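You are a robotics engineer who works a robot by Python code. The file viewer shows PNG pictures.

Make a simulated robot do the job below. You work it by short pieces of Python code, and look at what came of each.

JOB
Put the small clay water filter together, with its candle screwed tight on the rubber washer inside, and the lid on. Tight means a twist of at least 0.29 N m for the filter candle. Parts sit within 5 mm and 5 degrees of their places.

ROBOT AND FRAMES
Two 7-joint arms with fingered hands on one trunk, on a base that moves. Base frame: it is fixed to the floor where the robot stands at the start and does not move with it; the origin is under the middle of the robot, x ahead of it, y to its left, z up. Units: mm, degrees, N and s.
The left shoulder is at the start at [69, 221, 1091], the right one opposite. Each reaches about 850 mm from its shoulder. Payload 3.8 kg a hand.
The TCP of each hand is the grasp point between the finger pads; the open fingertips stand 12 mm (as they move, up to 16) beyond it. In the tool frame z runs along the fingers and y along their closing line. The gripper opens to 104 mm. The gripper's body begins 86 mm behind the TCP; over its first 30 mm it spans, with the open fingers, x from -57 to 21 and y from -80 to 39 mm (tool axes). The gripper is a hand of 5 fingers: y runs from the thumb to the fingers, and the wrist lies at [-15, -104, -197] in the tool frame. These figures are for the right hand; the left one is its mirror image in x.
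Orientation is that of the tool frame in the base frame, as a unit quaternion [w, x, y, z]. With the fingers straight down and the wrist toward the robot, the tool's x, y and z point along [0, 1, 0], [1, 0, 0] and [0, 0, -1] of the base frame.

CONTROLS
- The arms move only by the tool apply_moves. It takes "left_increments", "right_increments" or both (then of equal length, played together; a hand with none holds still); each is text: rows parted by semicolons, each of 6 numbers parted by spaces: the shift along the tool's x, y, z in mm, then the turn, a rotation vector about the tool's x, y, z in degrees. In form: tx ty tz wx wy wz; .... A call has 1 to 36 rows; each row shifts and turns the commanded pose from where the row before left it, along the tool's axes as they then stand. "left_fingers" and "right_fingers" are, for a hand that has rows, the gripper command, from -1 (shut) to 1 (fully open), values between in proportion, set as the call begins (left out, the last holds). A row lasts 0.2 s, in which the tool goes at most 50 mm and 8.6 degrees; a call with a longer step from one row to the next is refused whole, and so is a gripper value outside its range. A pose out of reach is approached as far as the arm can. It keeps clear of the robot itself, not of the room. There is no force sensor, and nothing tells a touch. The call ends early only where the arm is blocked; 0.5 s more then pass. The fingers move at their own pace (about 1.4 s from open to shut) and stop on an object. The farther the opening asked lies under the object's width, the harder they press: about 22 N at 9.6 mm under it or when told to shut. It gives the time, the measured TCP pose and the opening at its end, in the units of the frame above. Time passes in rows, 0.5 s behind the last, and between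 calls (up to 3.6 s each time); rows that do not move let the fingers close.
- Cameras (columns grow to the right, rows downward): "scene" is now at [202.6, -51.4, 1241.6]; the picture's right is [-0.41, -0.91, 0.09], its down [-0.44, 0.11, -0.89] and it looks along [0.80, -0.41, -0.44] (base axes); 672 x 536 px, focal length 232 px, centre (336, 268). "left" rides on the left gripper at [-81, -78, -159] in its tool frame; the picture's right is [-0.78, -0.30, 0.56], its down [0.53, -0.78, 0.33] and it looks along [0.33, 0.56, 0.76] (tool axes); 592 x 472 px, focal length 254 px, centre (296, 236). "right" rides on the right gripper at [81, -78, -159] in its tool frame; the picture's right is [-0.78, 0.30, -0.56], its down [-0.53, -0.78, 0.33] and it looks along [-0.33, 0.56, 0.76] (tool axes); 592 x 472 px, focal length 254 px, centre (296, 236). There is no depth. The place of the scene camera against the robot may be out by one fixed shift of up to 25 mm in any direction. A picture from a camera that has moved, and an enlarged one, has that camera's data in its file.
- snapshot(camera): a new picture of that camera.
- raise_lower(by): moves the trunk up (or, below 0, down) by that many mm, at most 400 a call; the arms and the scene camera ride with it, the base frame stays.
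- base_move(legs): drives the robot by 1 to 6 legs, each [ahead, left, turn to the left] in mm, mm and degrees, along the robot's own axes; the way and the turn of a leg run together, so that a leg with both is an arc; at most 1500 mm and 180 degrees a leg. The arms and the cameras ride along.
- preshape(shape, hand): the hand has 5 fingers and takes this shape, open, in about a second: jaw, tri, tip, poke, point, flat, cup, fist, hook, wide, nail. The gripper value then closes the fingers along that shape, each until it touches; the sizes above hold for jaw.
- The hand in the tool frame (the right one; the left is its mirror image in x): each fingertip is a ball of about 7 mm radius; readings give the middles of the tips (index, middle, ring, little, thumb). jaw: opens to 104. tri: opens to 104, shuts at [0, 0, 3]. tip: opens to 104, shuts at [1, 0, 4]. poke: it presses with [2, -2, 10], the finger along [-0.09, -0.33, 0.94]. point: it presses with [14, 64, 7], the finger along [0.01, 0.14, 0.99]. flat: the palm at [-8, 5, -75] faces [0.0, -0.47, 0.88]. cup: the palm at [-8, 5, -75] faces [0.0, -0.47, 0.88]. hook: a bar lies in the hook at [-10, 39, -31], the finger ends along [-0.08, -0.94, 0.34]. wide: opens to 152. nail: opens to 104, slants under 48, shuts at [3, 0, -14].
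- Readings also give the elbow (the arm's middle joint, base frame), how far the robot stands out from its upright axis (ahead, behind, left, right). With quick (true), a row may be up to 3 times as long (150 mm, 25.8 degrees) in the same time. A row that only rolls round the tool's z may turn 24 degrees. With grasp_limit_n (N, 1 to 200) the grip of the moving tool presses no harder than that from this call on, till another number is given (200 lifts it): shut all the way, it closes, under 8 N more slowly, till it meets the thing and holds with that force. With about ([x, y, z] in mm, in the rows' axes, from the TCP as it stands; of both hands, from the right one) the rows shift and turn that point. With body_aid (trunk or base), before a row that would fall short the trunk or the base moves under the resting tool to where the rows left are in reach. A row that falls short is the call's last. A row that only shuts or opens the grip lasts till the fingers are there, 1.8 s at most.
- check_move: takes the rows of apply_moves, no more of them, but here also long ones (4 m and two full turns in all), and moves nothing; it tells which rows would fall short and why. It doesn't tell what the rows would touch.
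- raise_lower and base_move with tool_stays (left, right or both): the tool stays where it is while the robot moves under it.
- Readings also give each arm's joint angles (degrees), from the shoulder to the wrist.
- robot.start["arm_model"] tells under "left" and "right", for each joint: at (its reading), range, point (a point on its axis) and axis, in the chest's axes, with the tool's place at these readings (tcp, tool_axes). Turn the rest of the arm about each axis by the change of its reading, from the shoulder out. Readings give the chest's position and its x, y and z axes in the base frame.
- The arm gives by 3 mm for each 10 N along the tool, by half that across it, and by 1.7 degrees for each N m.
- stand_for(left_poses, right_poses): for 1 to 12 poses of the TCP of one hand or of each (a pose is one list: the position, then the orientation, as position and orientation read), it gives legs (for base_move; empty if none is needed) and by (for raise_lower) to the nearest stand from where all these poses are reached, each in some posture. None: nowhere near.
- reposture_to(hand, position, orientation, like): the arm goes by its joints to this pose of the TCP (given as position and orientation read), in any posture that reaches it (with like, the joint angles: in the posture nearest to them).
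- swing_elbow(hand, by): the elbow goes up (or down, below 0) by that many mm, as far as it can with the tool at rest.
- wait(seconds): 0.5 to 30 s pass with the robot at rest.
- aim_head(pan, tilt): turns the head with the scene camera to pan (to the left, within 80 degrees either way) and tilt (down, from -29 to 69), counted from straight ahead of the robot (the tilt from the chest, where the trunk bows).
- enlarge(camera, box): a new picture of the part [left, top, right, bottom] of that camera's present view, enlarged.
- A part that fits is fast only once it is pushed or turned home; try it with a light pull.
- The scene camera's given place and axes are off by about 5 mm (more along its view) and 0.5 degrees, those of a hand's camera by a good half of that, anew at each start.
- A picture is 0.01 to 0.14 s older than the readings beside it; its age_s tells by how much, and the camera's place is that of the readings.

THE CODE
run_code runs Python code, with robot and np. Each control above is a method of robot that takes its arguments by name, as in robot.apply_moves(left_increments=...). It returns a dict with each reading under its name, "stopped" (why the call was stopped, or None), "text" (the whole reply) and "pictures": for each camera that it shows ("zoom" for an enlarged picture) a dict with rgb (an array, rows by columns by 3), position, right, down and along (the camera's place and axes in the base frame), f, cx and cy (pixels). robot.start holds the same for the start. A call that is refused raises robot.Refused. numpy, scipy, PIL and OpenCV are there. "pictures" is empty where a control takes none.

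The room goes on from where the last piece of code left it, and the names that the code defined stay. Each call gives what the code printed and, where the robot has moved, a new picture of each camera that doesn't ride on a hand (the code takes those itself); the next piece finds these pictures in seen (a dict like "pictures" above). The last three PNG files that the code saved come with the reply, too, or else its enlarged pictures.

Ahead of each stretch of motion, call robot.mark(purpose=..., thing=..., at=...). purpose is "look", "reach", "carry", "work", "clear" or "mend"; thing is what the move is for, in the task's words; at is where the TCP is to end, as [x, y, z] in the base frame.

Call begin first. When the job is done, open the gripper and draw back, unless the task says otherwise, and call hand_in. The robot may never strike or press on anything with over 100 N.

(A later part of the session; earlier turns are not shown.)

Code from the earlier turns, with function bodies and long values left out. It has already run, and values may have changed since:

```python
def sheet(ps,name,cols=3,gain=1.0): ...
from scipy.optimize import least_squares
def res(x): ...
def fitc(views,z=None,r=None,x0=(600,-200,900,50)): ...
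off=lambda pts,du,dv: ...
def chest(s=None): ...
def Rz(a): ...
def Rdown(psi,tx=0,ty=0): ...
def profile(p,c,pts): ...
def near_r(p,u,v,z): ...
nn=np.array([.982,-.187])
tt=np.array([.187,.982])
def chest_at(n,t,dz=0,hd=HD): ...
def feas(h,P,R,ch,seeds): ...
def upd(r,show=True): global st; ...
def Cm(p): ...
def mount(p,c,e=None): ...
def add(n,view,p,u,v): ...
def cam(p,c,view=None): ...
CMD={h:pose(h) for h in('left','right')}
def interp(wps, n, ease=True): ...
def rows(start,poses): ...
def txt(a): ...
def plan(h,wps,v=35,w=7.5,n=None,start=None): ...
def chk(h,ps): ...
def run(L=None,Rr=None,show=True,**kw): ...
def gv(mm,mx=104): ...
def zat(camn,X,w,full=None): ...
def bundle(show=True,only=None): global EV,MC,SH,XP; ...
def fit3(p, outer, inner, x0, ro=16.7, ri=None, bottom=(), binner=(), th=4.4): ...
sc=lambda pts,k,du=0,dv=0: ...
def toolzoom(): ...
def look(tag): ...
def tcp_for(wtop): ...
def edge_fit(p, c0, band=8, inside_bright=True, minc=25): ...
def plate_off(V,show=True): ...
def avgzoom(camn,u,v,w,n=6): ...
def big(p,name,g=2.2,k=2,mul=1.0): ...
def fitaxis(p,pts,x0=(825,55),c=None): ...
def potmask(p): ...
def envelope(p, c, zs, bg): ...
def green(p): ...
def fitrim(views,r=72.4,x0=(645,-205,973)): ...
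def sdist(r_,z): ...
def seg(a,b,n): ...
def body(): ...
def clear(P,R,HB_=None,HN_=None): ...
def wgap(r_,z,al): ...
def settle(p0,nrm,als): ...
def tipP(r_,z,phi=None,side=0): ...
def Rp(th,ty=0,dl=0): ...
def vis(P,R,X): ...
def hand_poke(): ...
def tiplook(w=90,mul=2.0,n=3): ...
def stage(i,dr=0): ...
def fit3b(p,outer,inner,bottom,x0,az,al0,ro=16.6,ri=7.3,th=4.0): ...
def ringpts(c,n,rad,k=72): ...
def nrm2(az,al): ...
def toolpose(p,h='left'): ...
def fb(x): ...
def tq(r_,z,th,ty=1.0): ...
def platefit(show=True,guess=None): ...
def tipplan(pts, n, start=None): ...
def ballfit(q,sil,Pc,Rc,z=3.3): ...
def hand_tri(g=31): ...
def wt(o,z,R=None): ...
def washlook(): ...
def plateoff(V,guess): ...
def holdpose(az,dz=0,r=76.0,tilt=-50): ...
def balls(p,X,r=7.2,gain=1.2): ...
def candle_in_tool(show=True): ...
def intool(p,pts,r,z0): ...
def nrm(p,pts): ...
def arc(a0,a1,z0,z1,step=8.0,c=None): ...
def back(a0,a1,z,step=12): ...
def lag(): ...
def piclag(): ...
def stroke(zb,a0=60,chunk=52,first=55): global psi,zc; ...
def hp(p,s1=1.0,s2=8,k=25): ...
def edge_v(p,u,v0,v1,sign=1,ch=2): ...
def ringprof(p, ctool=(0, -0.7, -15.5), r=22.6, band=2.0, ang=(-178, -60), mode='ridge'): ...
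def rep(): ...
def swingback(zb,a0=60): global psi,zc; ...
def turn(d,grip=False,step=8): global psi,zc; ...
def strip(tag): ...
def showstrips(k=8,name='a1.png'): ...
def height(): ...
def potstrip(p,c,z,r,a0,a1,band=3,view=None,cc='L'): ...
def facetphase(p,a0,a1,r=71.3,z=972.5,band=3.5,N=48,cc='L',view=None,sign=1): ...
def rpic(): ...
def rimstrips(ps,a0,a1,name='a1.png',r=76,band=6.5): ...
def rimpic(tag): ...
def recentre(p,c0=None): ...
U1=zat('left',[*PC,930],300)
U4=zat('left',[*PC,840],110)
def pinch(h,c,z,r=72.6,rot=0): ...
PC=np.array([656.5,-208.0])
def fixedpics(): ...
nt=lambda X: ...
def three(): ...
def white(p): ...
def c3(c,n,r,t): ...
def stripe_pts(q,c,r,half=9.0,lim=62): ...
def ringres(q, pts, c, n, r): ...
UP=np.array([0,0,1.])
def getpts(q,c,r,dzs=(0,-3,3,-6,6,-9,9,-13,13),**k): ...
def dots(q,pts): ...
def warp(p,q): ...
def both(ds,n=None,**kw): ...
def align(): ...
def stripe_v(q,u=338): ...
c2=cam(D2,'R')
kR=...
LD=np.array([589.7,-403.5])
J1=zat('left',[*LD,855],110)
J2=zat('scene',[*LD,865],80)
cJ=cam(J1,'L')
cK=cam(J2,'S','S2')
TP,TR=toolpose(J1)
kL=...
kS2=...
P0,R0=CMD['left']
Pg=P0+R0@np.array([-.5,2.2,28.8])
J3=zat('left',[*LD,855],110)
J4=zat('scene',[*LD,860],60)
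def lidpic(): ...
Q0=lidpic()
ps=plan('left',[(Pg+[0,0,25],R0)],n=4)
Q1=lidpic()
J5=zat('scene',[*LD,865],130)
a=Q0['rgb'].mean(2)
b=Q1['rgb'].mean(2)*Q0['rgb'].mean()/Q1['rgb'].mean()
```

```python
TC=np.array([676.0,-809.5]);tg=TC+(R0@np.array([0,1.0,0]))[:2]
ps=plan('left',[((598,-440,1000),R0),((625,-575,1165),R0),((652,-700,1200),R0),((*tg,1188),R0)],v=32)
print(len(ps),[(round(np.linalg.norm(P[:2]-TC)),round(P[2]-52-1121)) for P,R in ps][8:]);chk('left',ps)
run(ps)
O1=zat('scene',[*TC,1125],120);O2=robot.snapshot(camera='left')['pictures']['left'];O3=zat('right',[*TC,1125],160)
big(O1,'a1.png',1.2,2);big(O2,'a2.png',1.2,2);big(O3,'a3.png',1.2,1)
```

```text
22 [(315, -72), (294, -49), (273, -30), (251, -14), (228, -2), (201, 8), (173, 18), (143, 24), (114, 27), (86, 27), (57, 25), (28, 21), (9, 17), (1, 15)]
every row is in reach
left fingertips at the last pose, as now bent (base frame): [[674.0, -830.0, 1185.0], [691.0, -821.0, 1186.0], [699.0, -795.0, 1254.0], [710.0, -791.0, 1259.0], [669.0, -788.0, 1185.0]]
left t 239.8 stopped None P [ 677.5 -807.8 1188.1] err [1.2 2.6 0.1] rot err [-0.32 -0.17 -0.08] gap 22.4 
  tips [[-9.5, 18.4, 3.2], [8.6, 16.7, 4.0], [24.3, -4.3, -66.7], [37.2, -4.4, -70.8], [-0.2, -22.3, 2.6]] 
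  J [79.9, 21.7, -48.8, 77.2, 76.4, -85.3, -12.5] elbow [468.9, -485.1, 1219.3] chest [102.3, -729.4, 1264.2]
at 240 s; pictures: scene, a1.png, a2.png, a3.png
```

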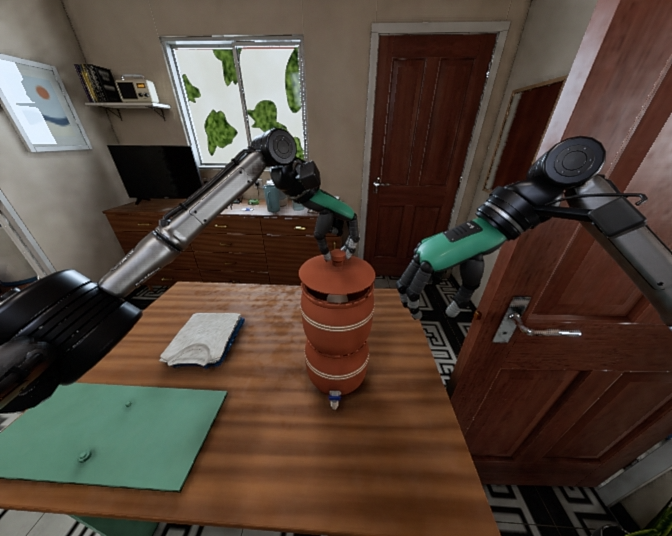

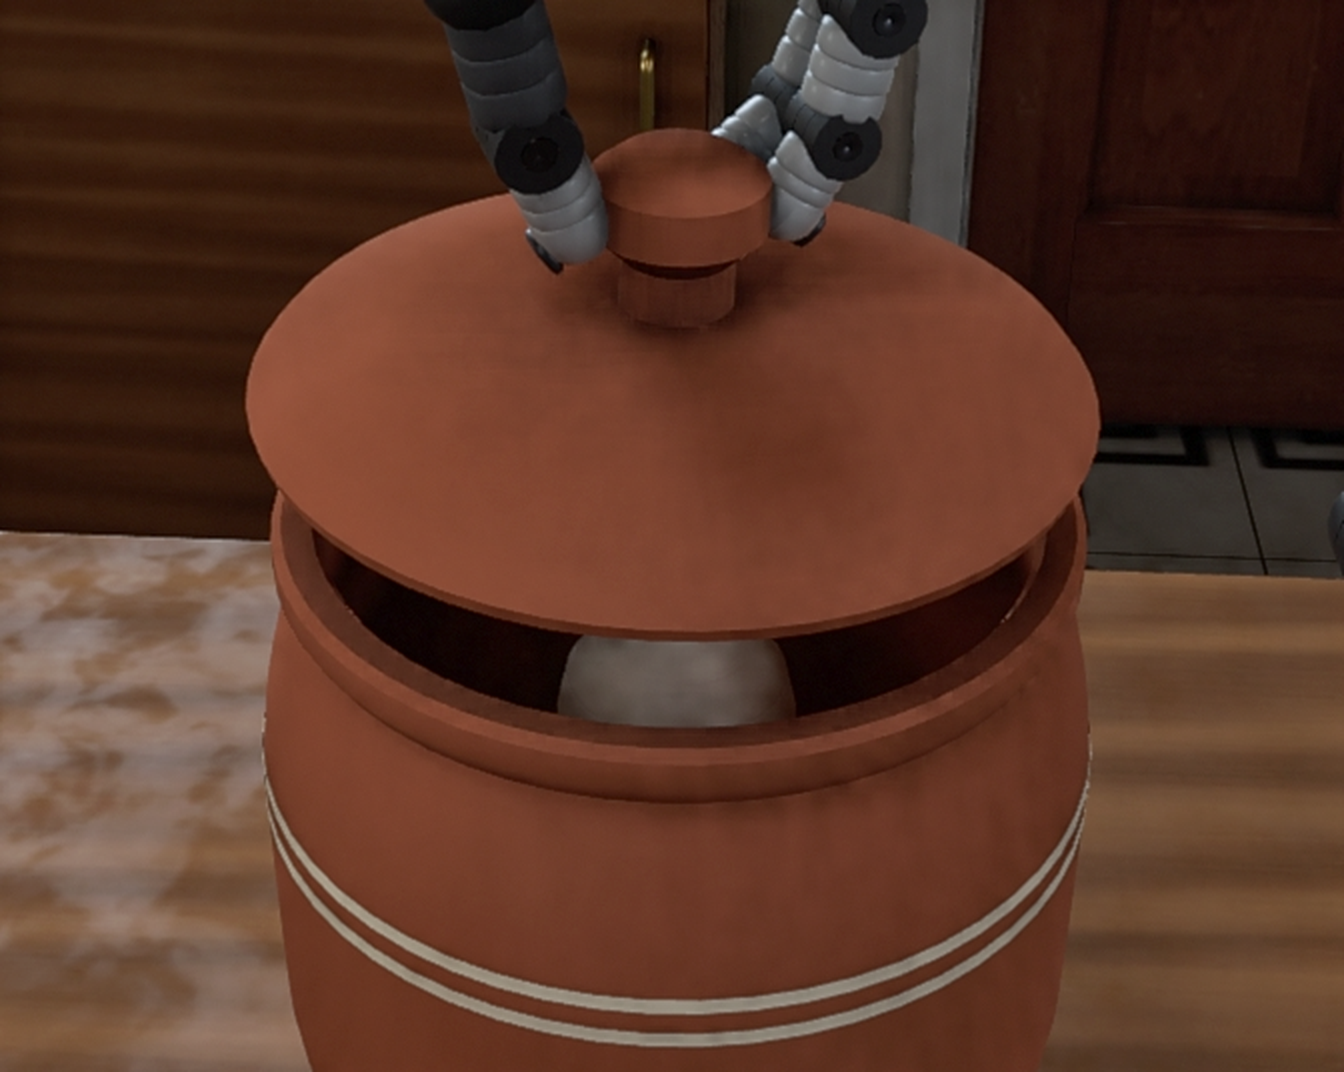

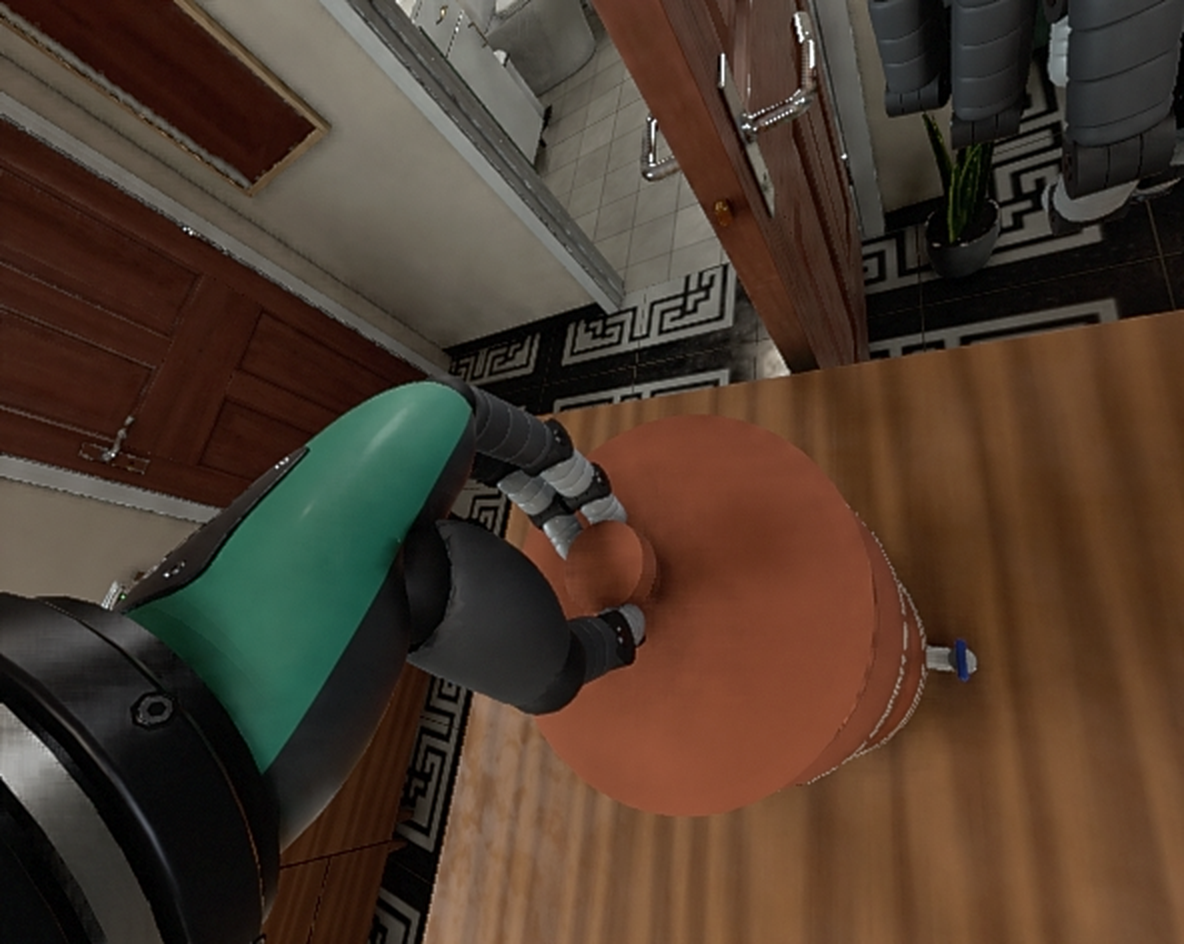

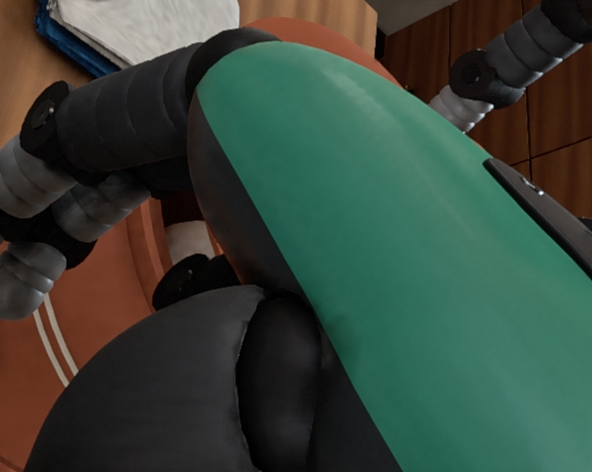

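```python
O4=robot.enlarge(camera='left',box=[245,200,480,415])['pictures']['zoom'];big(O4,'a1.png',1.2,2)
cO=cam(O1,'S','S2')
lidS=sc([(510,194),(400,226),(310,281),(258,348),(247,395),(262,462),(320,532),(420,586),(550,620),(690,631),(830,619),(960,578),(1050,518),(1094,455),(1098,405),(1070,337),(1000,272),(900,221),(840,203)],2)
rimS=sc([(283,520),(300,590),(350,655),(430,705),(550,738),(680,748),(810,737),(930,700),(1020,640),(1065,580),(1076,520)],2)
print('lid S',fitrim([(cO,lidS,82.2)],x0=(*TC,1147)))
sp=getpts(cO,[*TC,1062.5],86);print(len(sp))
s=least_squares(lambda x:ringres(cO,sp,x,UP,86.1),[*TC,1062],diff_step=1e-4);print('stripe S',s.x.round(1))
print('rim S',fitc([(cO,rimS)],r=78.4,x0=(*TC,1120,78)),fitc([(cO,rimS)],z=1120.5,x0=(*TC,1120,78)),'lid',fitc([(cO,lidS)],z=1147.5,x0=(*TC,1147,82)))
```

```text
lid S (array([ 677.7 , -807.92, 1147.63,    0.8 ,   -1.3 ]), np.float64(0.76))
40
stripe S [ 676.3 -809.4 1062.2]
rim S (array([ 675.4, -808.9, 1119.8,   78.4]), np.float64(1.08)) (array([ 674.3, -808.7, 1120.5,   78.2]), np.float64(1.08)) lid (array([ 678.2, -807.6, 1147.5,   83.5]), np.float64(2.66))
at 240 s; pictures: a1.png
```

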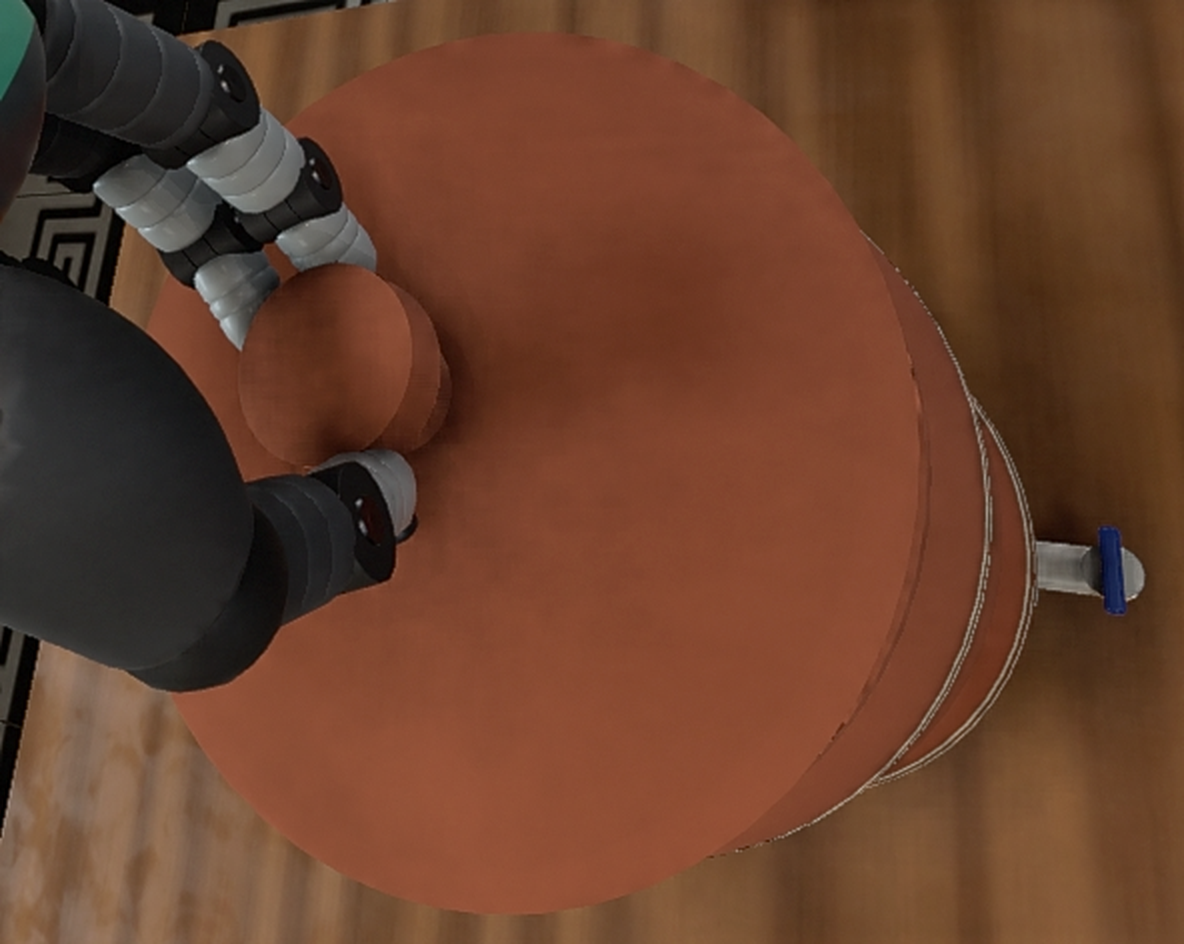

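```python
c4=cam(O4,'L')
lidL=sc([(300,112),(400,58),(530,33),(650,52),(760,112),(850,212),(905,340),(920,470),(903,600),(850,710),(780,800),(680,873),(530,913),(400,895),(290,838),(210,755),(175,700),(150,325),(165,282)],2)
stL=sc([(935,322),(972,405),(988,490),(983,585),(958,670),(915,742),(865,790)],2)
print('lid L',fitrim([(c4,lidL,82.2)],x0=(*TC,1147)),'both',fitrim([(c4,lidL,82.2),(cO,lidS,82.2)],x0=(*TC,1147)))
for z in(1061,1063):print('stripe L',least_squares(lambda x:ringres(c4,stL,np.r_[x,z],UP,86.1),TC,diff_step=1e-4).x.round(1))
print(toolpose(O4)[0])
```

```text
lid L (array([ 675.83, -808.75, 1146.78,    0.39,   -1.16]), np.float64(0.37)) both (array([ 675.68, -808.17, 1148.6 ,    0.84,   -0.97]), np.float64(1.65))
stripe L [ 676.6 -809.8]
stripe L [ 676.5 -809.7]
[ 677.55716142 -808.31461925 1189.42522799]
at 240 s; pictures: none, as the robot has not moved
```

```python
P1=CMD['left'][0]+[-0.1,-1.1,0]
run(plan('left',[(P1+[0,0,-8],R0),(P1+[0,0,-19],R0)],n=5))
O5=zat('scene',[*TC,1125],120);O6=robot.enlarge(camera='left',box=[245,200,480,415])['pictures']['zoom']
a=O4['rgb'].mean(2);b=O6['rgb'].mean(2)*O4['rgb'].mean()/O6['rgb'].mean()
sheet([dict(rgb=np.clip(np.dstack([a,b,b])*1.4,0,255)),O5],'a1.png',2,1.1)
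```

```text
left t 241.2 stopped None P [ 675.7 -808.9 1169.5] err [-0.5  2.6  0.5] rot err [-0.43 -0.19 -0.08] gap 22.3 
  tips [[-9.5, 18.4, 3.2], [8.6, 16.7, 4.0], [24.3, -4.3, -66.7], [37.2, -4.4, -70.8], [-0.2, -22.3, 2.6]] 
  J [77.8, 22.2, -49.2, 78.5, 75.5, -83.7, -12.6] elbow [467.4, -481.4, 1212.3] chest [102.3, -729.4, 1264.2]
at 241 s; pictures: scene, a1.png
```

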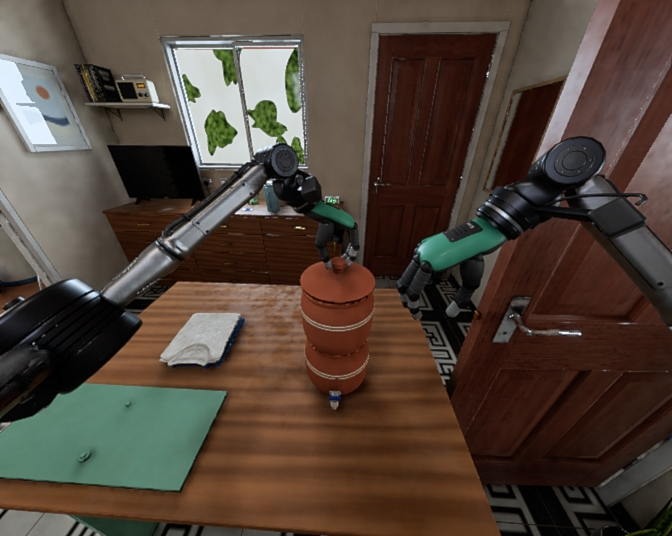

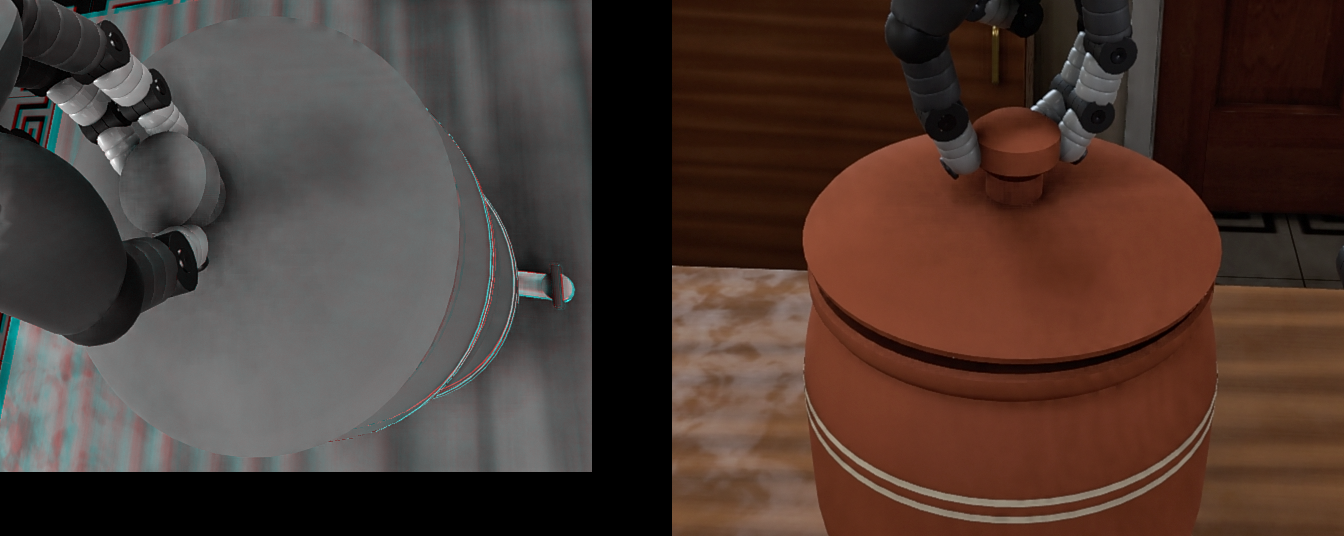

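```python
run(plan('left',[(P1+[0,-0.3,-28.5],R0)],n=4))
O7=zat('scene',[*TC,1125],120);O8=robot.enlarge(camera='left',box=[245,200,480,415])['pictures']['zoom']
a=O4['rgb'].mean(2);b=O8['rgb'].mean(2)*O4['rgb'].mean()/O8['rgb'].mean()
sheet([dict(rgb=np.clip(np.dstack([a,b,b])*1.4,0,255)),O7],'a1.png',2,1.1)
```

```text
left t 242.2 stopped None P [ 676.8 -809.3 1162.4] err [0.6 2.5 2.9] rot err [-0.52 -0.33 -0.08] gap 22.4 
  tips [[-9.5, 18.4, 3.2], [9.3, 16.6, 2.5], [24.3, -4.3, -66.7], [37.2, -4.4, -70.8], [-0.2, -22.3, 2.6]] 
  J [76.7, 22.5, -49.3, 79.0, 75.2, -82.9, -12.7] elbow [469.3, -478.6, 1208.9] chest [101.9, -729.2, 1264.3]
at 242 s; pictures: scene, a1.png
```

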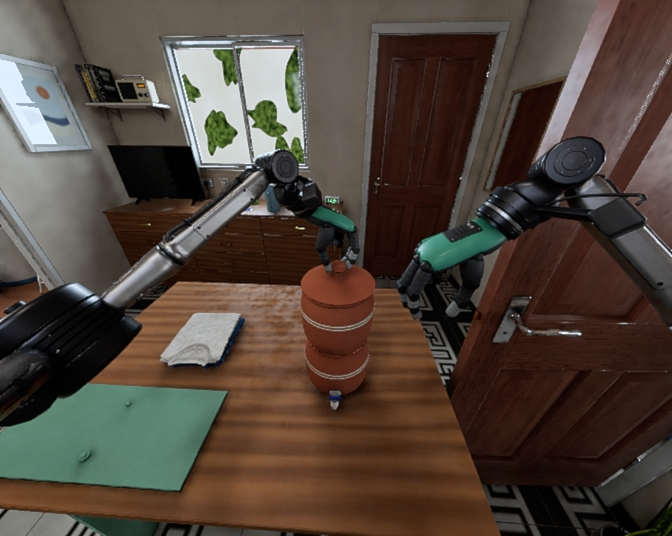

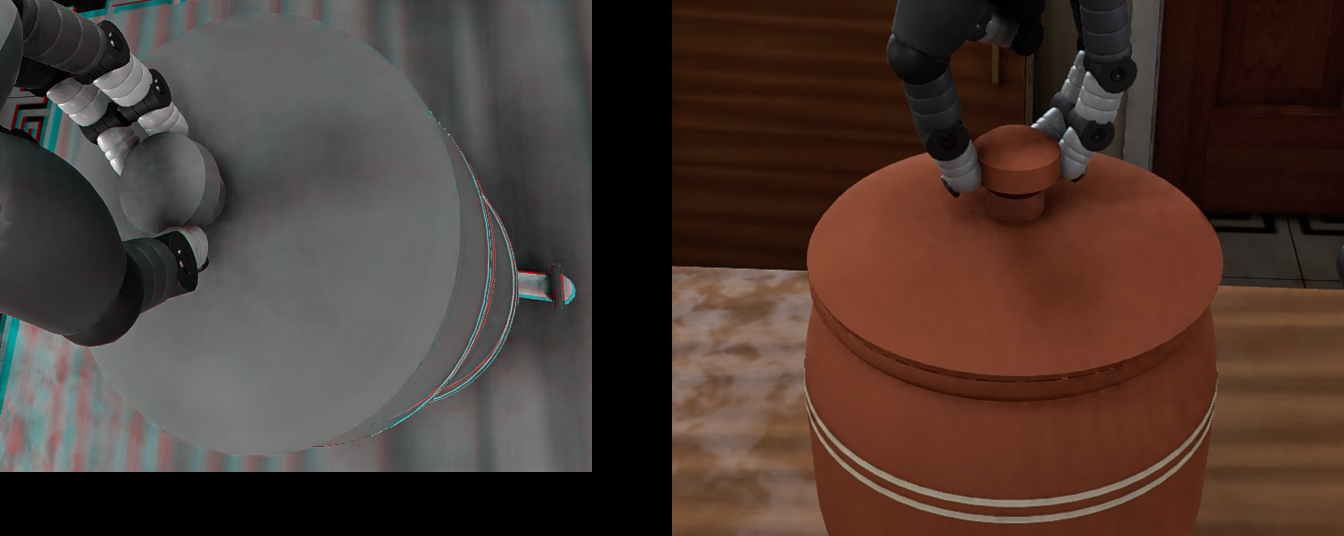

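```python
P2,_=CMD['left'];restL=np.r_[660*nn-490*tt,1215]
robot.mark(purpose='clear',thing='lid',at=list(restL.round(0)))
ps=[CMD['left']]+plan('left',[(P2+[0,0,32],R0),(P2+np.r_[-25*nn+30*tt,58],R0),(restL,R0)],v=28)
chk('left',ps);run(ps,left_fingers=gv(64))
FF1=zat('scene',[*TC,1120],120);FF2=zat('scene',[*TC,990],200);FF3=zat('left',[*TC,1040],300)
big(FF1,'a1.png',1.2,2);sheet([FF2,FF3],'a2.png',2,1.3)
```

```text
every row is in reach
left fingertips at the last pose, as now bent (base frame): [[555.0, -624.0, 1211.0], [571.0, -616.0, 1212.0], [578.0, -589.0, 1281.0], [590.0, -585.0, 1285.0], [549.0, -582.0, 1212.0]]
left t 246.8 stopped None P [ 556.6 -601.6 1214.2] err [ 0.1  3.  -0.8] rot err [-0.45 -0.08 -0.08] gap 64.1 
  tips [[-9.1, 39.8, 3.8], [7.9, 38.4, 4.1], [25.0, -7.7, -54.8], [37.6, -7.6, -62.4], [-0.2, -40.4, 2.9]] 
  J [61.0, 61.4, -26.0, 115.3, 99.4, -91.6, -10.4] elbow [366.7, -298.9, 1205.8] chest [102.1, -728.8, 1265.7]
at 247 s; pictures: scene, a1.png, a2.png
```

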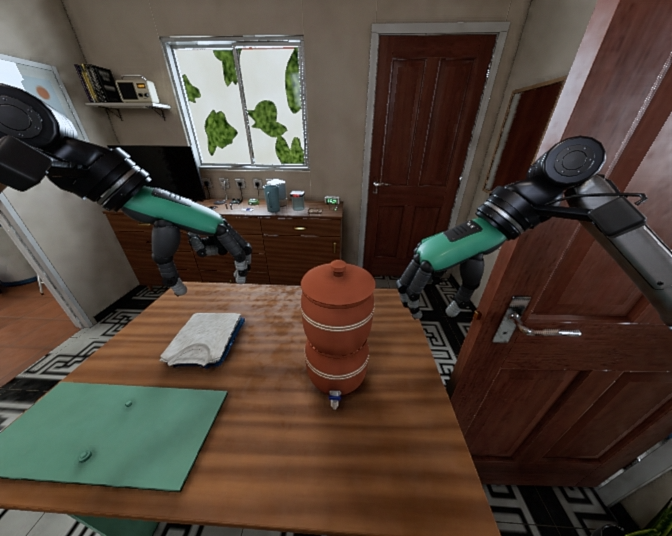

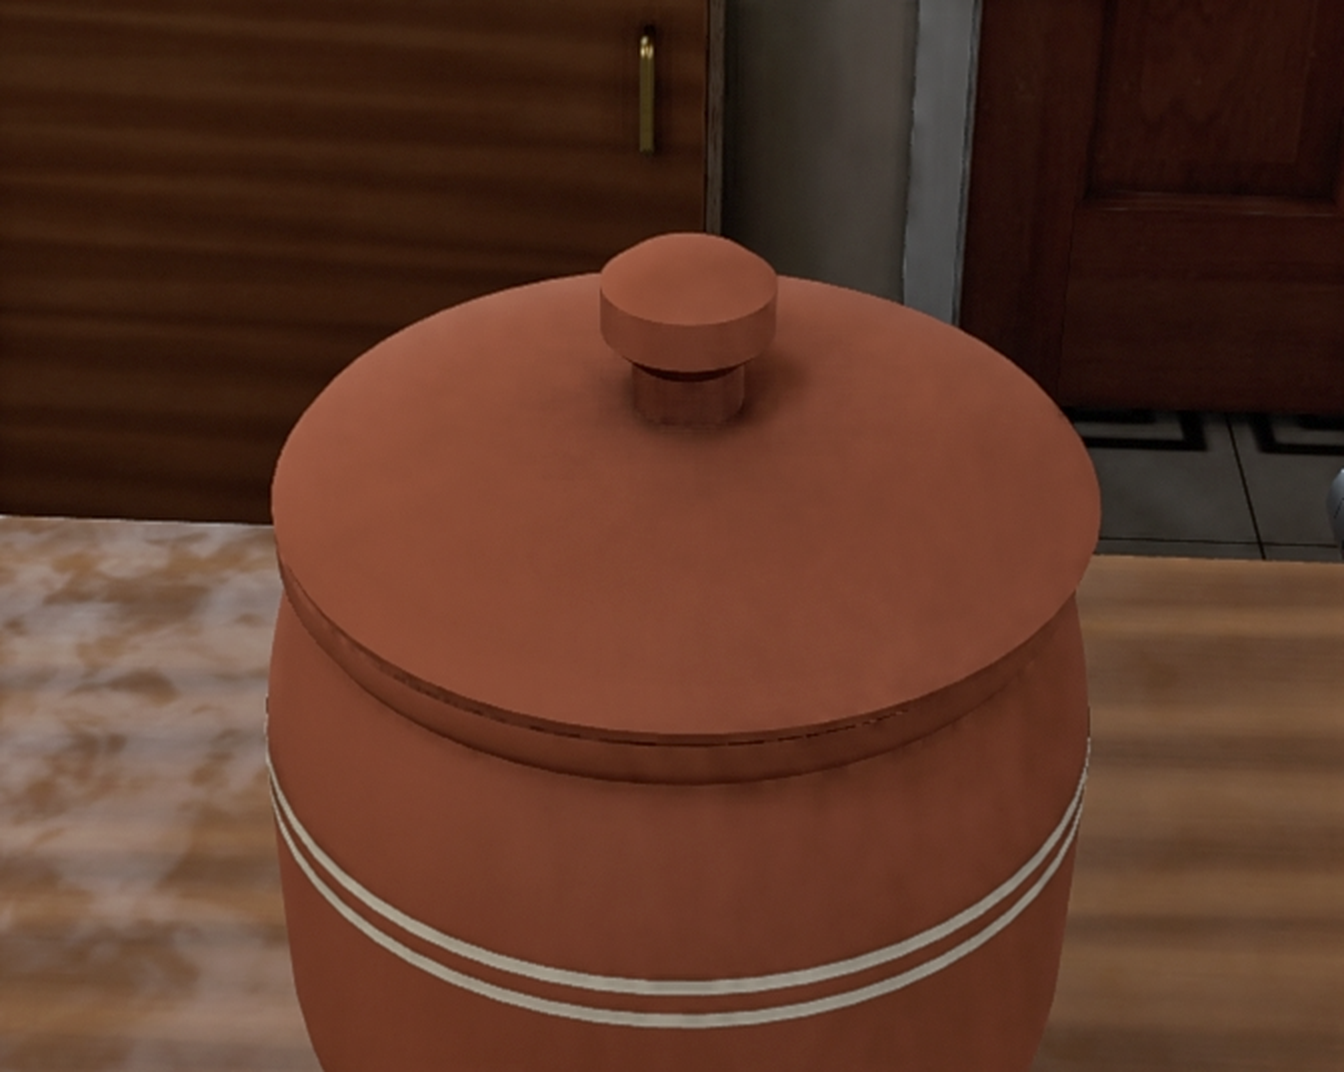

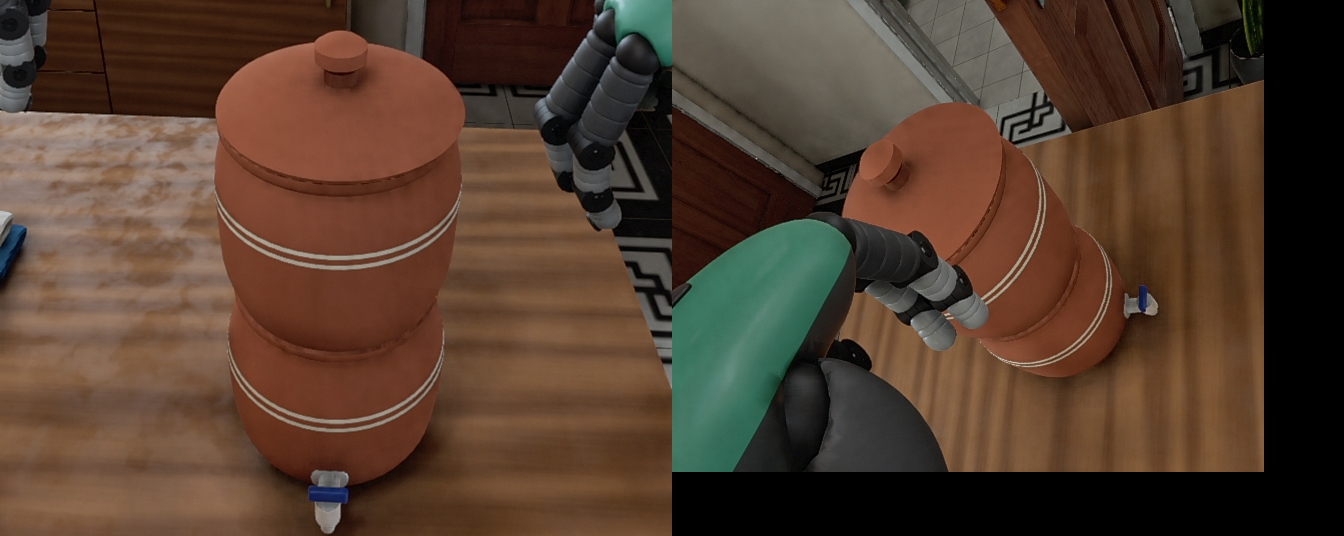

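```python
cF=cam(FF1,'S','S2');cG=cam(FF2,'S','S2');cH=cam(FF3,'L')
lidF=sc([(590,273),(480,296),(380,338),(305,410),(273,485),(285,560),(345,635),(440,690),(560,724),(690,735),(820,723),(950,686),(1040,627),(1090,565),(1100,510),(1075,425),(1010,360),(910,305),(790,275)],2)
print('lid',fitrim([(cF,lidF,82.2)],x0=(*TC,1123)))
for nm,z in(('upper',1062.5),('lower',907)):
    P_=[getpts(q,[*TC,z],86) for q in(cG,cH)]
    s=least_squares(lambda x:np.concatenate([ringres(q,p,x,UP,86.1) for q,p in zip((cG,cH),P_) if len(p)]),[*TC,z],diff_step=1e-4,loss='soft_l1');print(nm,s.x.round(1),[len(p) for p in P_])
s=least_squares(lambda x:ringres(cF,getpts(cF,[*TC,1062.5],86),x,UP,86.1),[*TC,1062],diff_step=1e-4);print('upper, same picture as lid',s.x.round(1))
cU4=cam(U4,'L')
wbU=off([(985,660),(1030,688),(1058,728),(1068,780),(1055,830),(1020,868),(970,887),(930,885)],672,536)
print('candle collar top',fitaxis(cU4,wbU,(843,25),np.array([656.5,-208.1])),'(foot is 16 below)')
```

```text
lid (array([ 676.18, -810.53, 1122.79,   -0.19,   -1.17]), np.float64(0.7))
upper [ 674.8 -808.7 1063.6] [40, 28]
lower [ 675.2 -808.5  907.9] [25, 14]
upper, same picture as lid [ 676.3 -809.5 1062.3]
candle collar top (array([851.1,  25.2]), np.float64(0.81)) (foot is 16 below)
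at 247 s; pictures: none, as the robot has not moved
```

```python
big(U4,'a1.png',2.0,2,1.2);print(toolpose(U4)[0],toolpose(U1)[0])
```

```text
[ 656.91713273 -208.23944289 1003.16771431] [ 656.91713273 -208.23944289 1003.16771431]
at 247 s; pictures: a1.png
```

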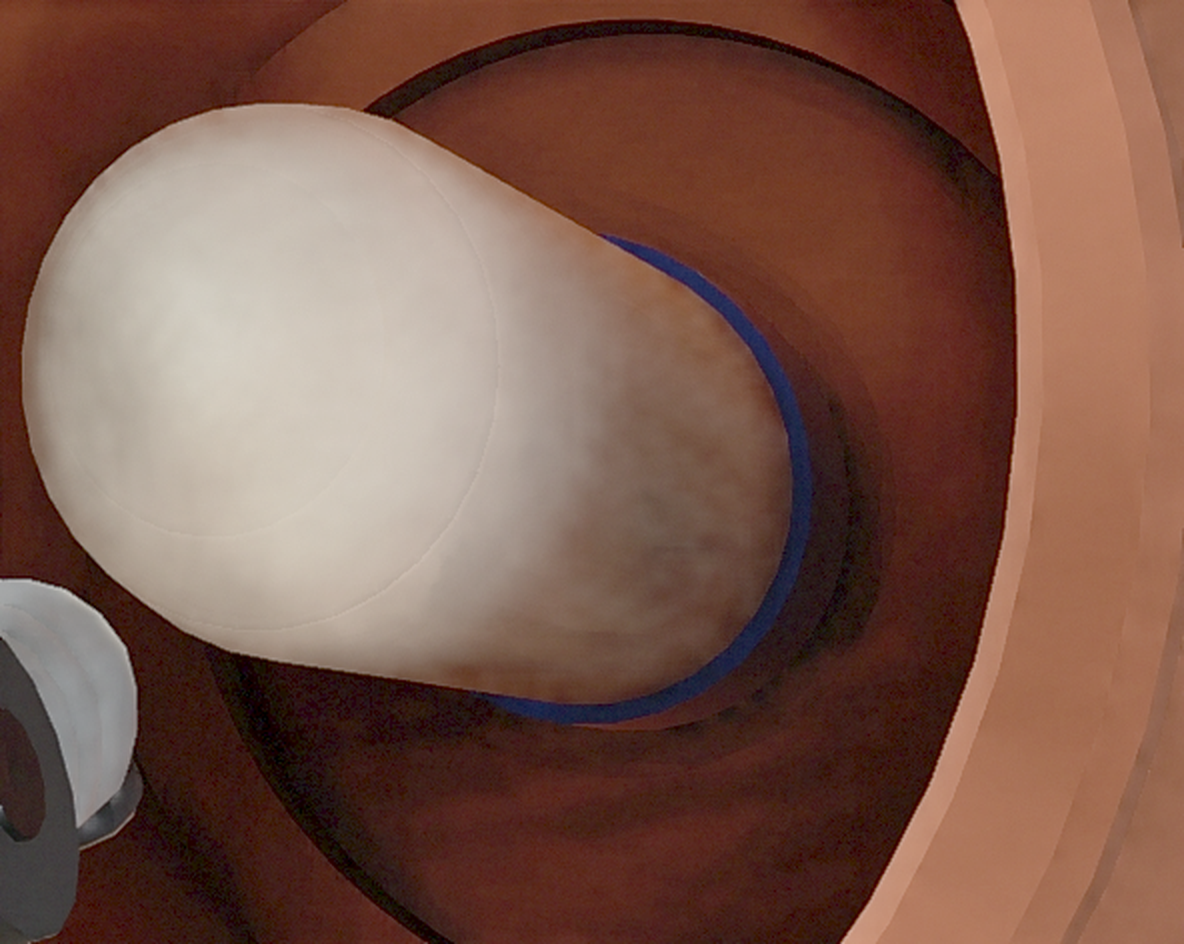

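```python
wbU=sc([(660,270),(720,315),(765,375),(788,440),(792,510),(775,580),(735,640),(680,683),(610,704),(530,701)],2)
shU=sc([(410,155),(460,215),(490,290),(498,380),(480,470),(435,550),(360,607),(270,630),(200,622)],2)
flU=sc([(365,108),(450,58),(540,30),(640,19),(750,31),(850,66),(930,115),(995,175),(215,670),(250,755),(310,840),(380,910),(425,940)],2)
bbU=sc([(830,400),(848,470),(848,550),(825,620),(785,670),(720,712),(640,729)],2)
fl=fitc([(cU4,flU)],r=57.2,x0=(*PC,824,57));print('floor ring',fl,[fitc([(cU4,flU)],z=z,x0=(*PC,824,57))[0] for z in(822,825)])
for c in(np.array([656.6,-208.1]),fl[0][:2]):
    print(c,'collar top',fitaxis(cU4,wbU,(843,25),c),'shoulder',fitaxis(cU4,shU,(930,22),c),'foot',fitaxis(cU4,bbU,(828,27),c))
print('by size',fitc([(cU4,wbU)],r=25.2,x0=(*PC,843,25)),fitc([(cU4,shU)],r=22.5,x0=(*PC,930,22)))
```

```text
floor ring (array([ 658. , -208.3,  824. ,   57.2]), np.float64(0.32)) [array([ 658.7, -208.2,  822. ,   57.5]), array([ 657.7, -208.3,  825. ,   57. ])]
[ 656.6 -208.1] collar top (array([847.9,  24.8]), np.float64(0.31)) shoulder (array([931.8,  22.8]), np.float64(0.42)) foot (array([827.8,  26.1]), np.float64(0.58))
[ 658.  -208.3] collar top (array([844.1,  25.1]), np.float64(0.31)) shoulder (array([929.6,  23.2]), np.float64(0.35)) foot (array([825.7,  26.8]), np.float64(0.2))
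by size (array([ 658.3, -208. ,  843.2,   25.2]), np.float64(0.13)) (array([ 654.9, -208.6,  935.7,   22.5]), np.float64(0.24))
at 247 s; pictures: none, as the robot has not moved
```

```python
robot.mark(purpose='clear',thing='water filter',at=list(CMD['left'][0].round(0)))
run([CMD['left']],[CMD['right']],left_fingers=1,right_fingers=1)
FF4=zat('scene',[*TC,990],220);big(FF4,'a1.png',1.2,1)
```

```text
left t 252.0 stopped None P [ 555.7 -603.4 1214.3] err [-0.8  1.2 -0.7] rot err [-0.45 -0.08 -0.08] gap 98.8 
  tips [[-8.7, 57.4, 3.5], [7.9, 59.2, 3.4], [25.0, -7.7, -54.8], [37.6, -7.6, -62.4], [-0.6, -59.2, 2.0]] 
  J [61.1, 61.3, -26.1, 115.2, 99.4, -91.8, -10.3] elbow [366.7, -298.9, 1205.8] chest [102.2, -729.0, 1265.7]
right t 252.0 stopped None P [ 498.5 -933.  1175.3] err [-0.3  1.5  0.3] rot err [-0.01 -0.11  0.11] gap 97.5 
  tips [[9.6, 57.6, 3.4], [-8.1, 58.8, 4.3], [-24.6, -6.6, -54.9], [-36.7, -8.6, -61.9], [0.2, -59.2, 2.3]] 
  J [61.9, 41.9, -32.1, 107.2, 99.0, -99.4, -31.5] elbow [273.0, -1171.1, 1172.3] chest [102.2, -729.0, 1265.7]
at 252 s; pictures: scene, a1.png
```

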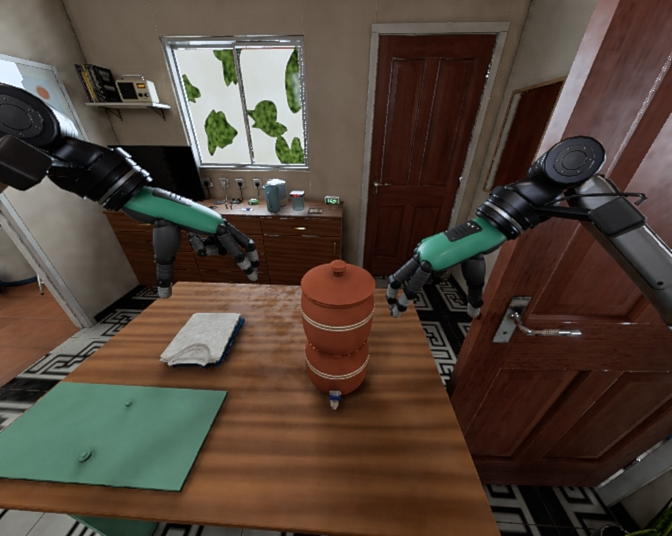

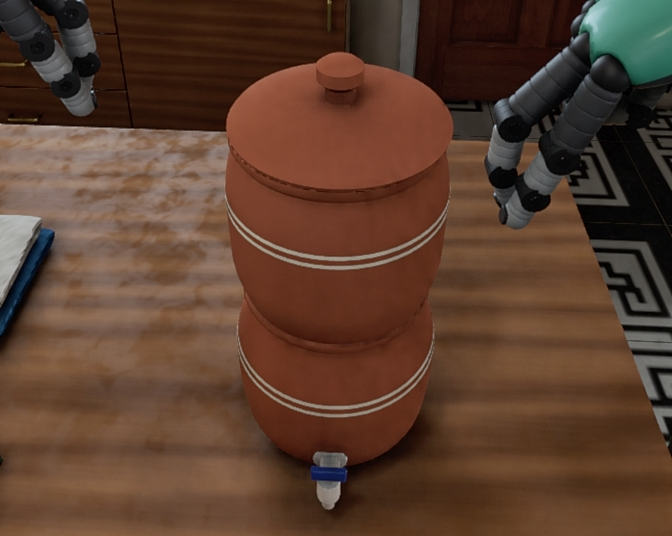

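Request:
hand_in()

```text
Handed in.
```

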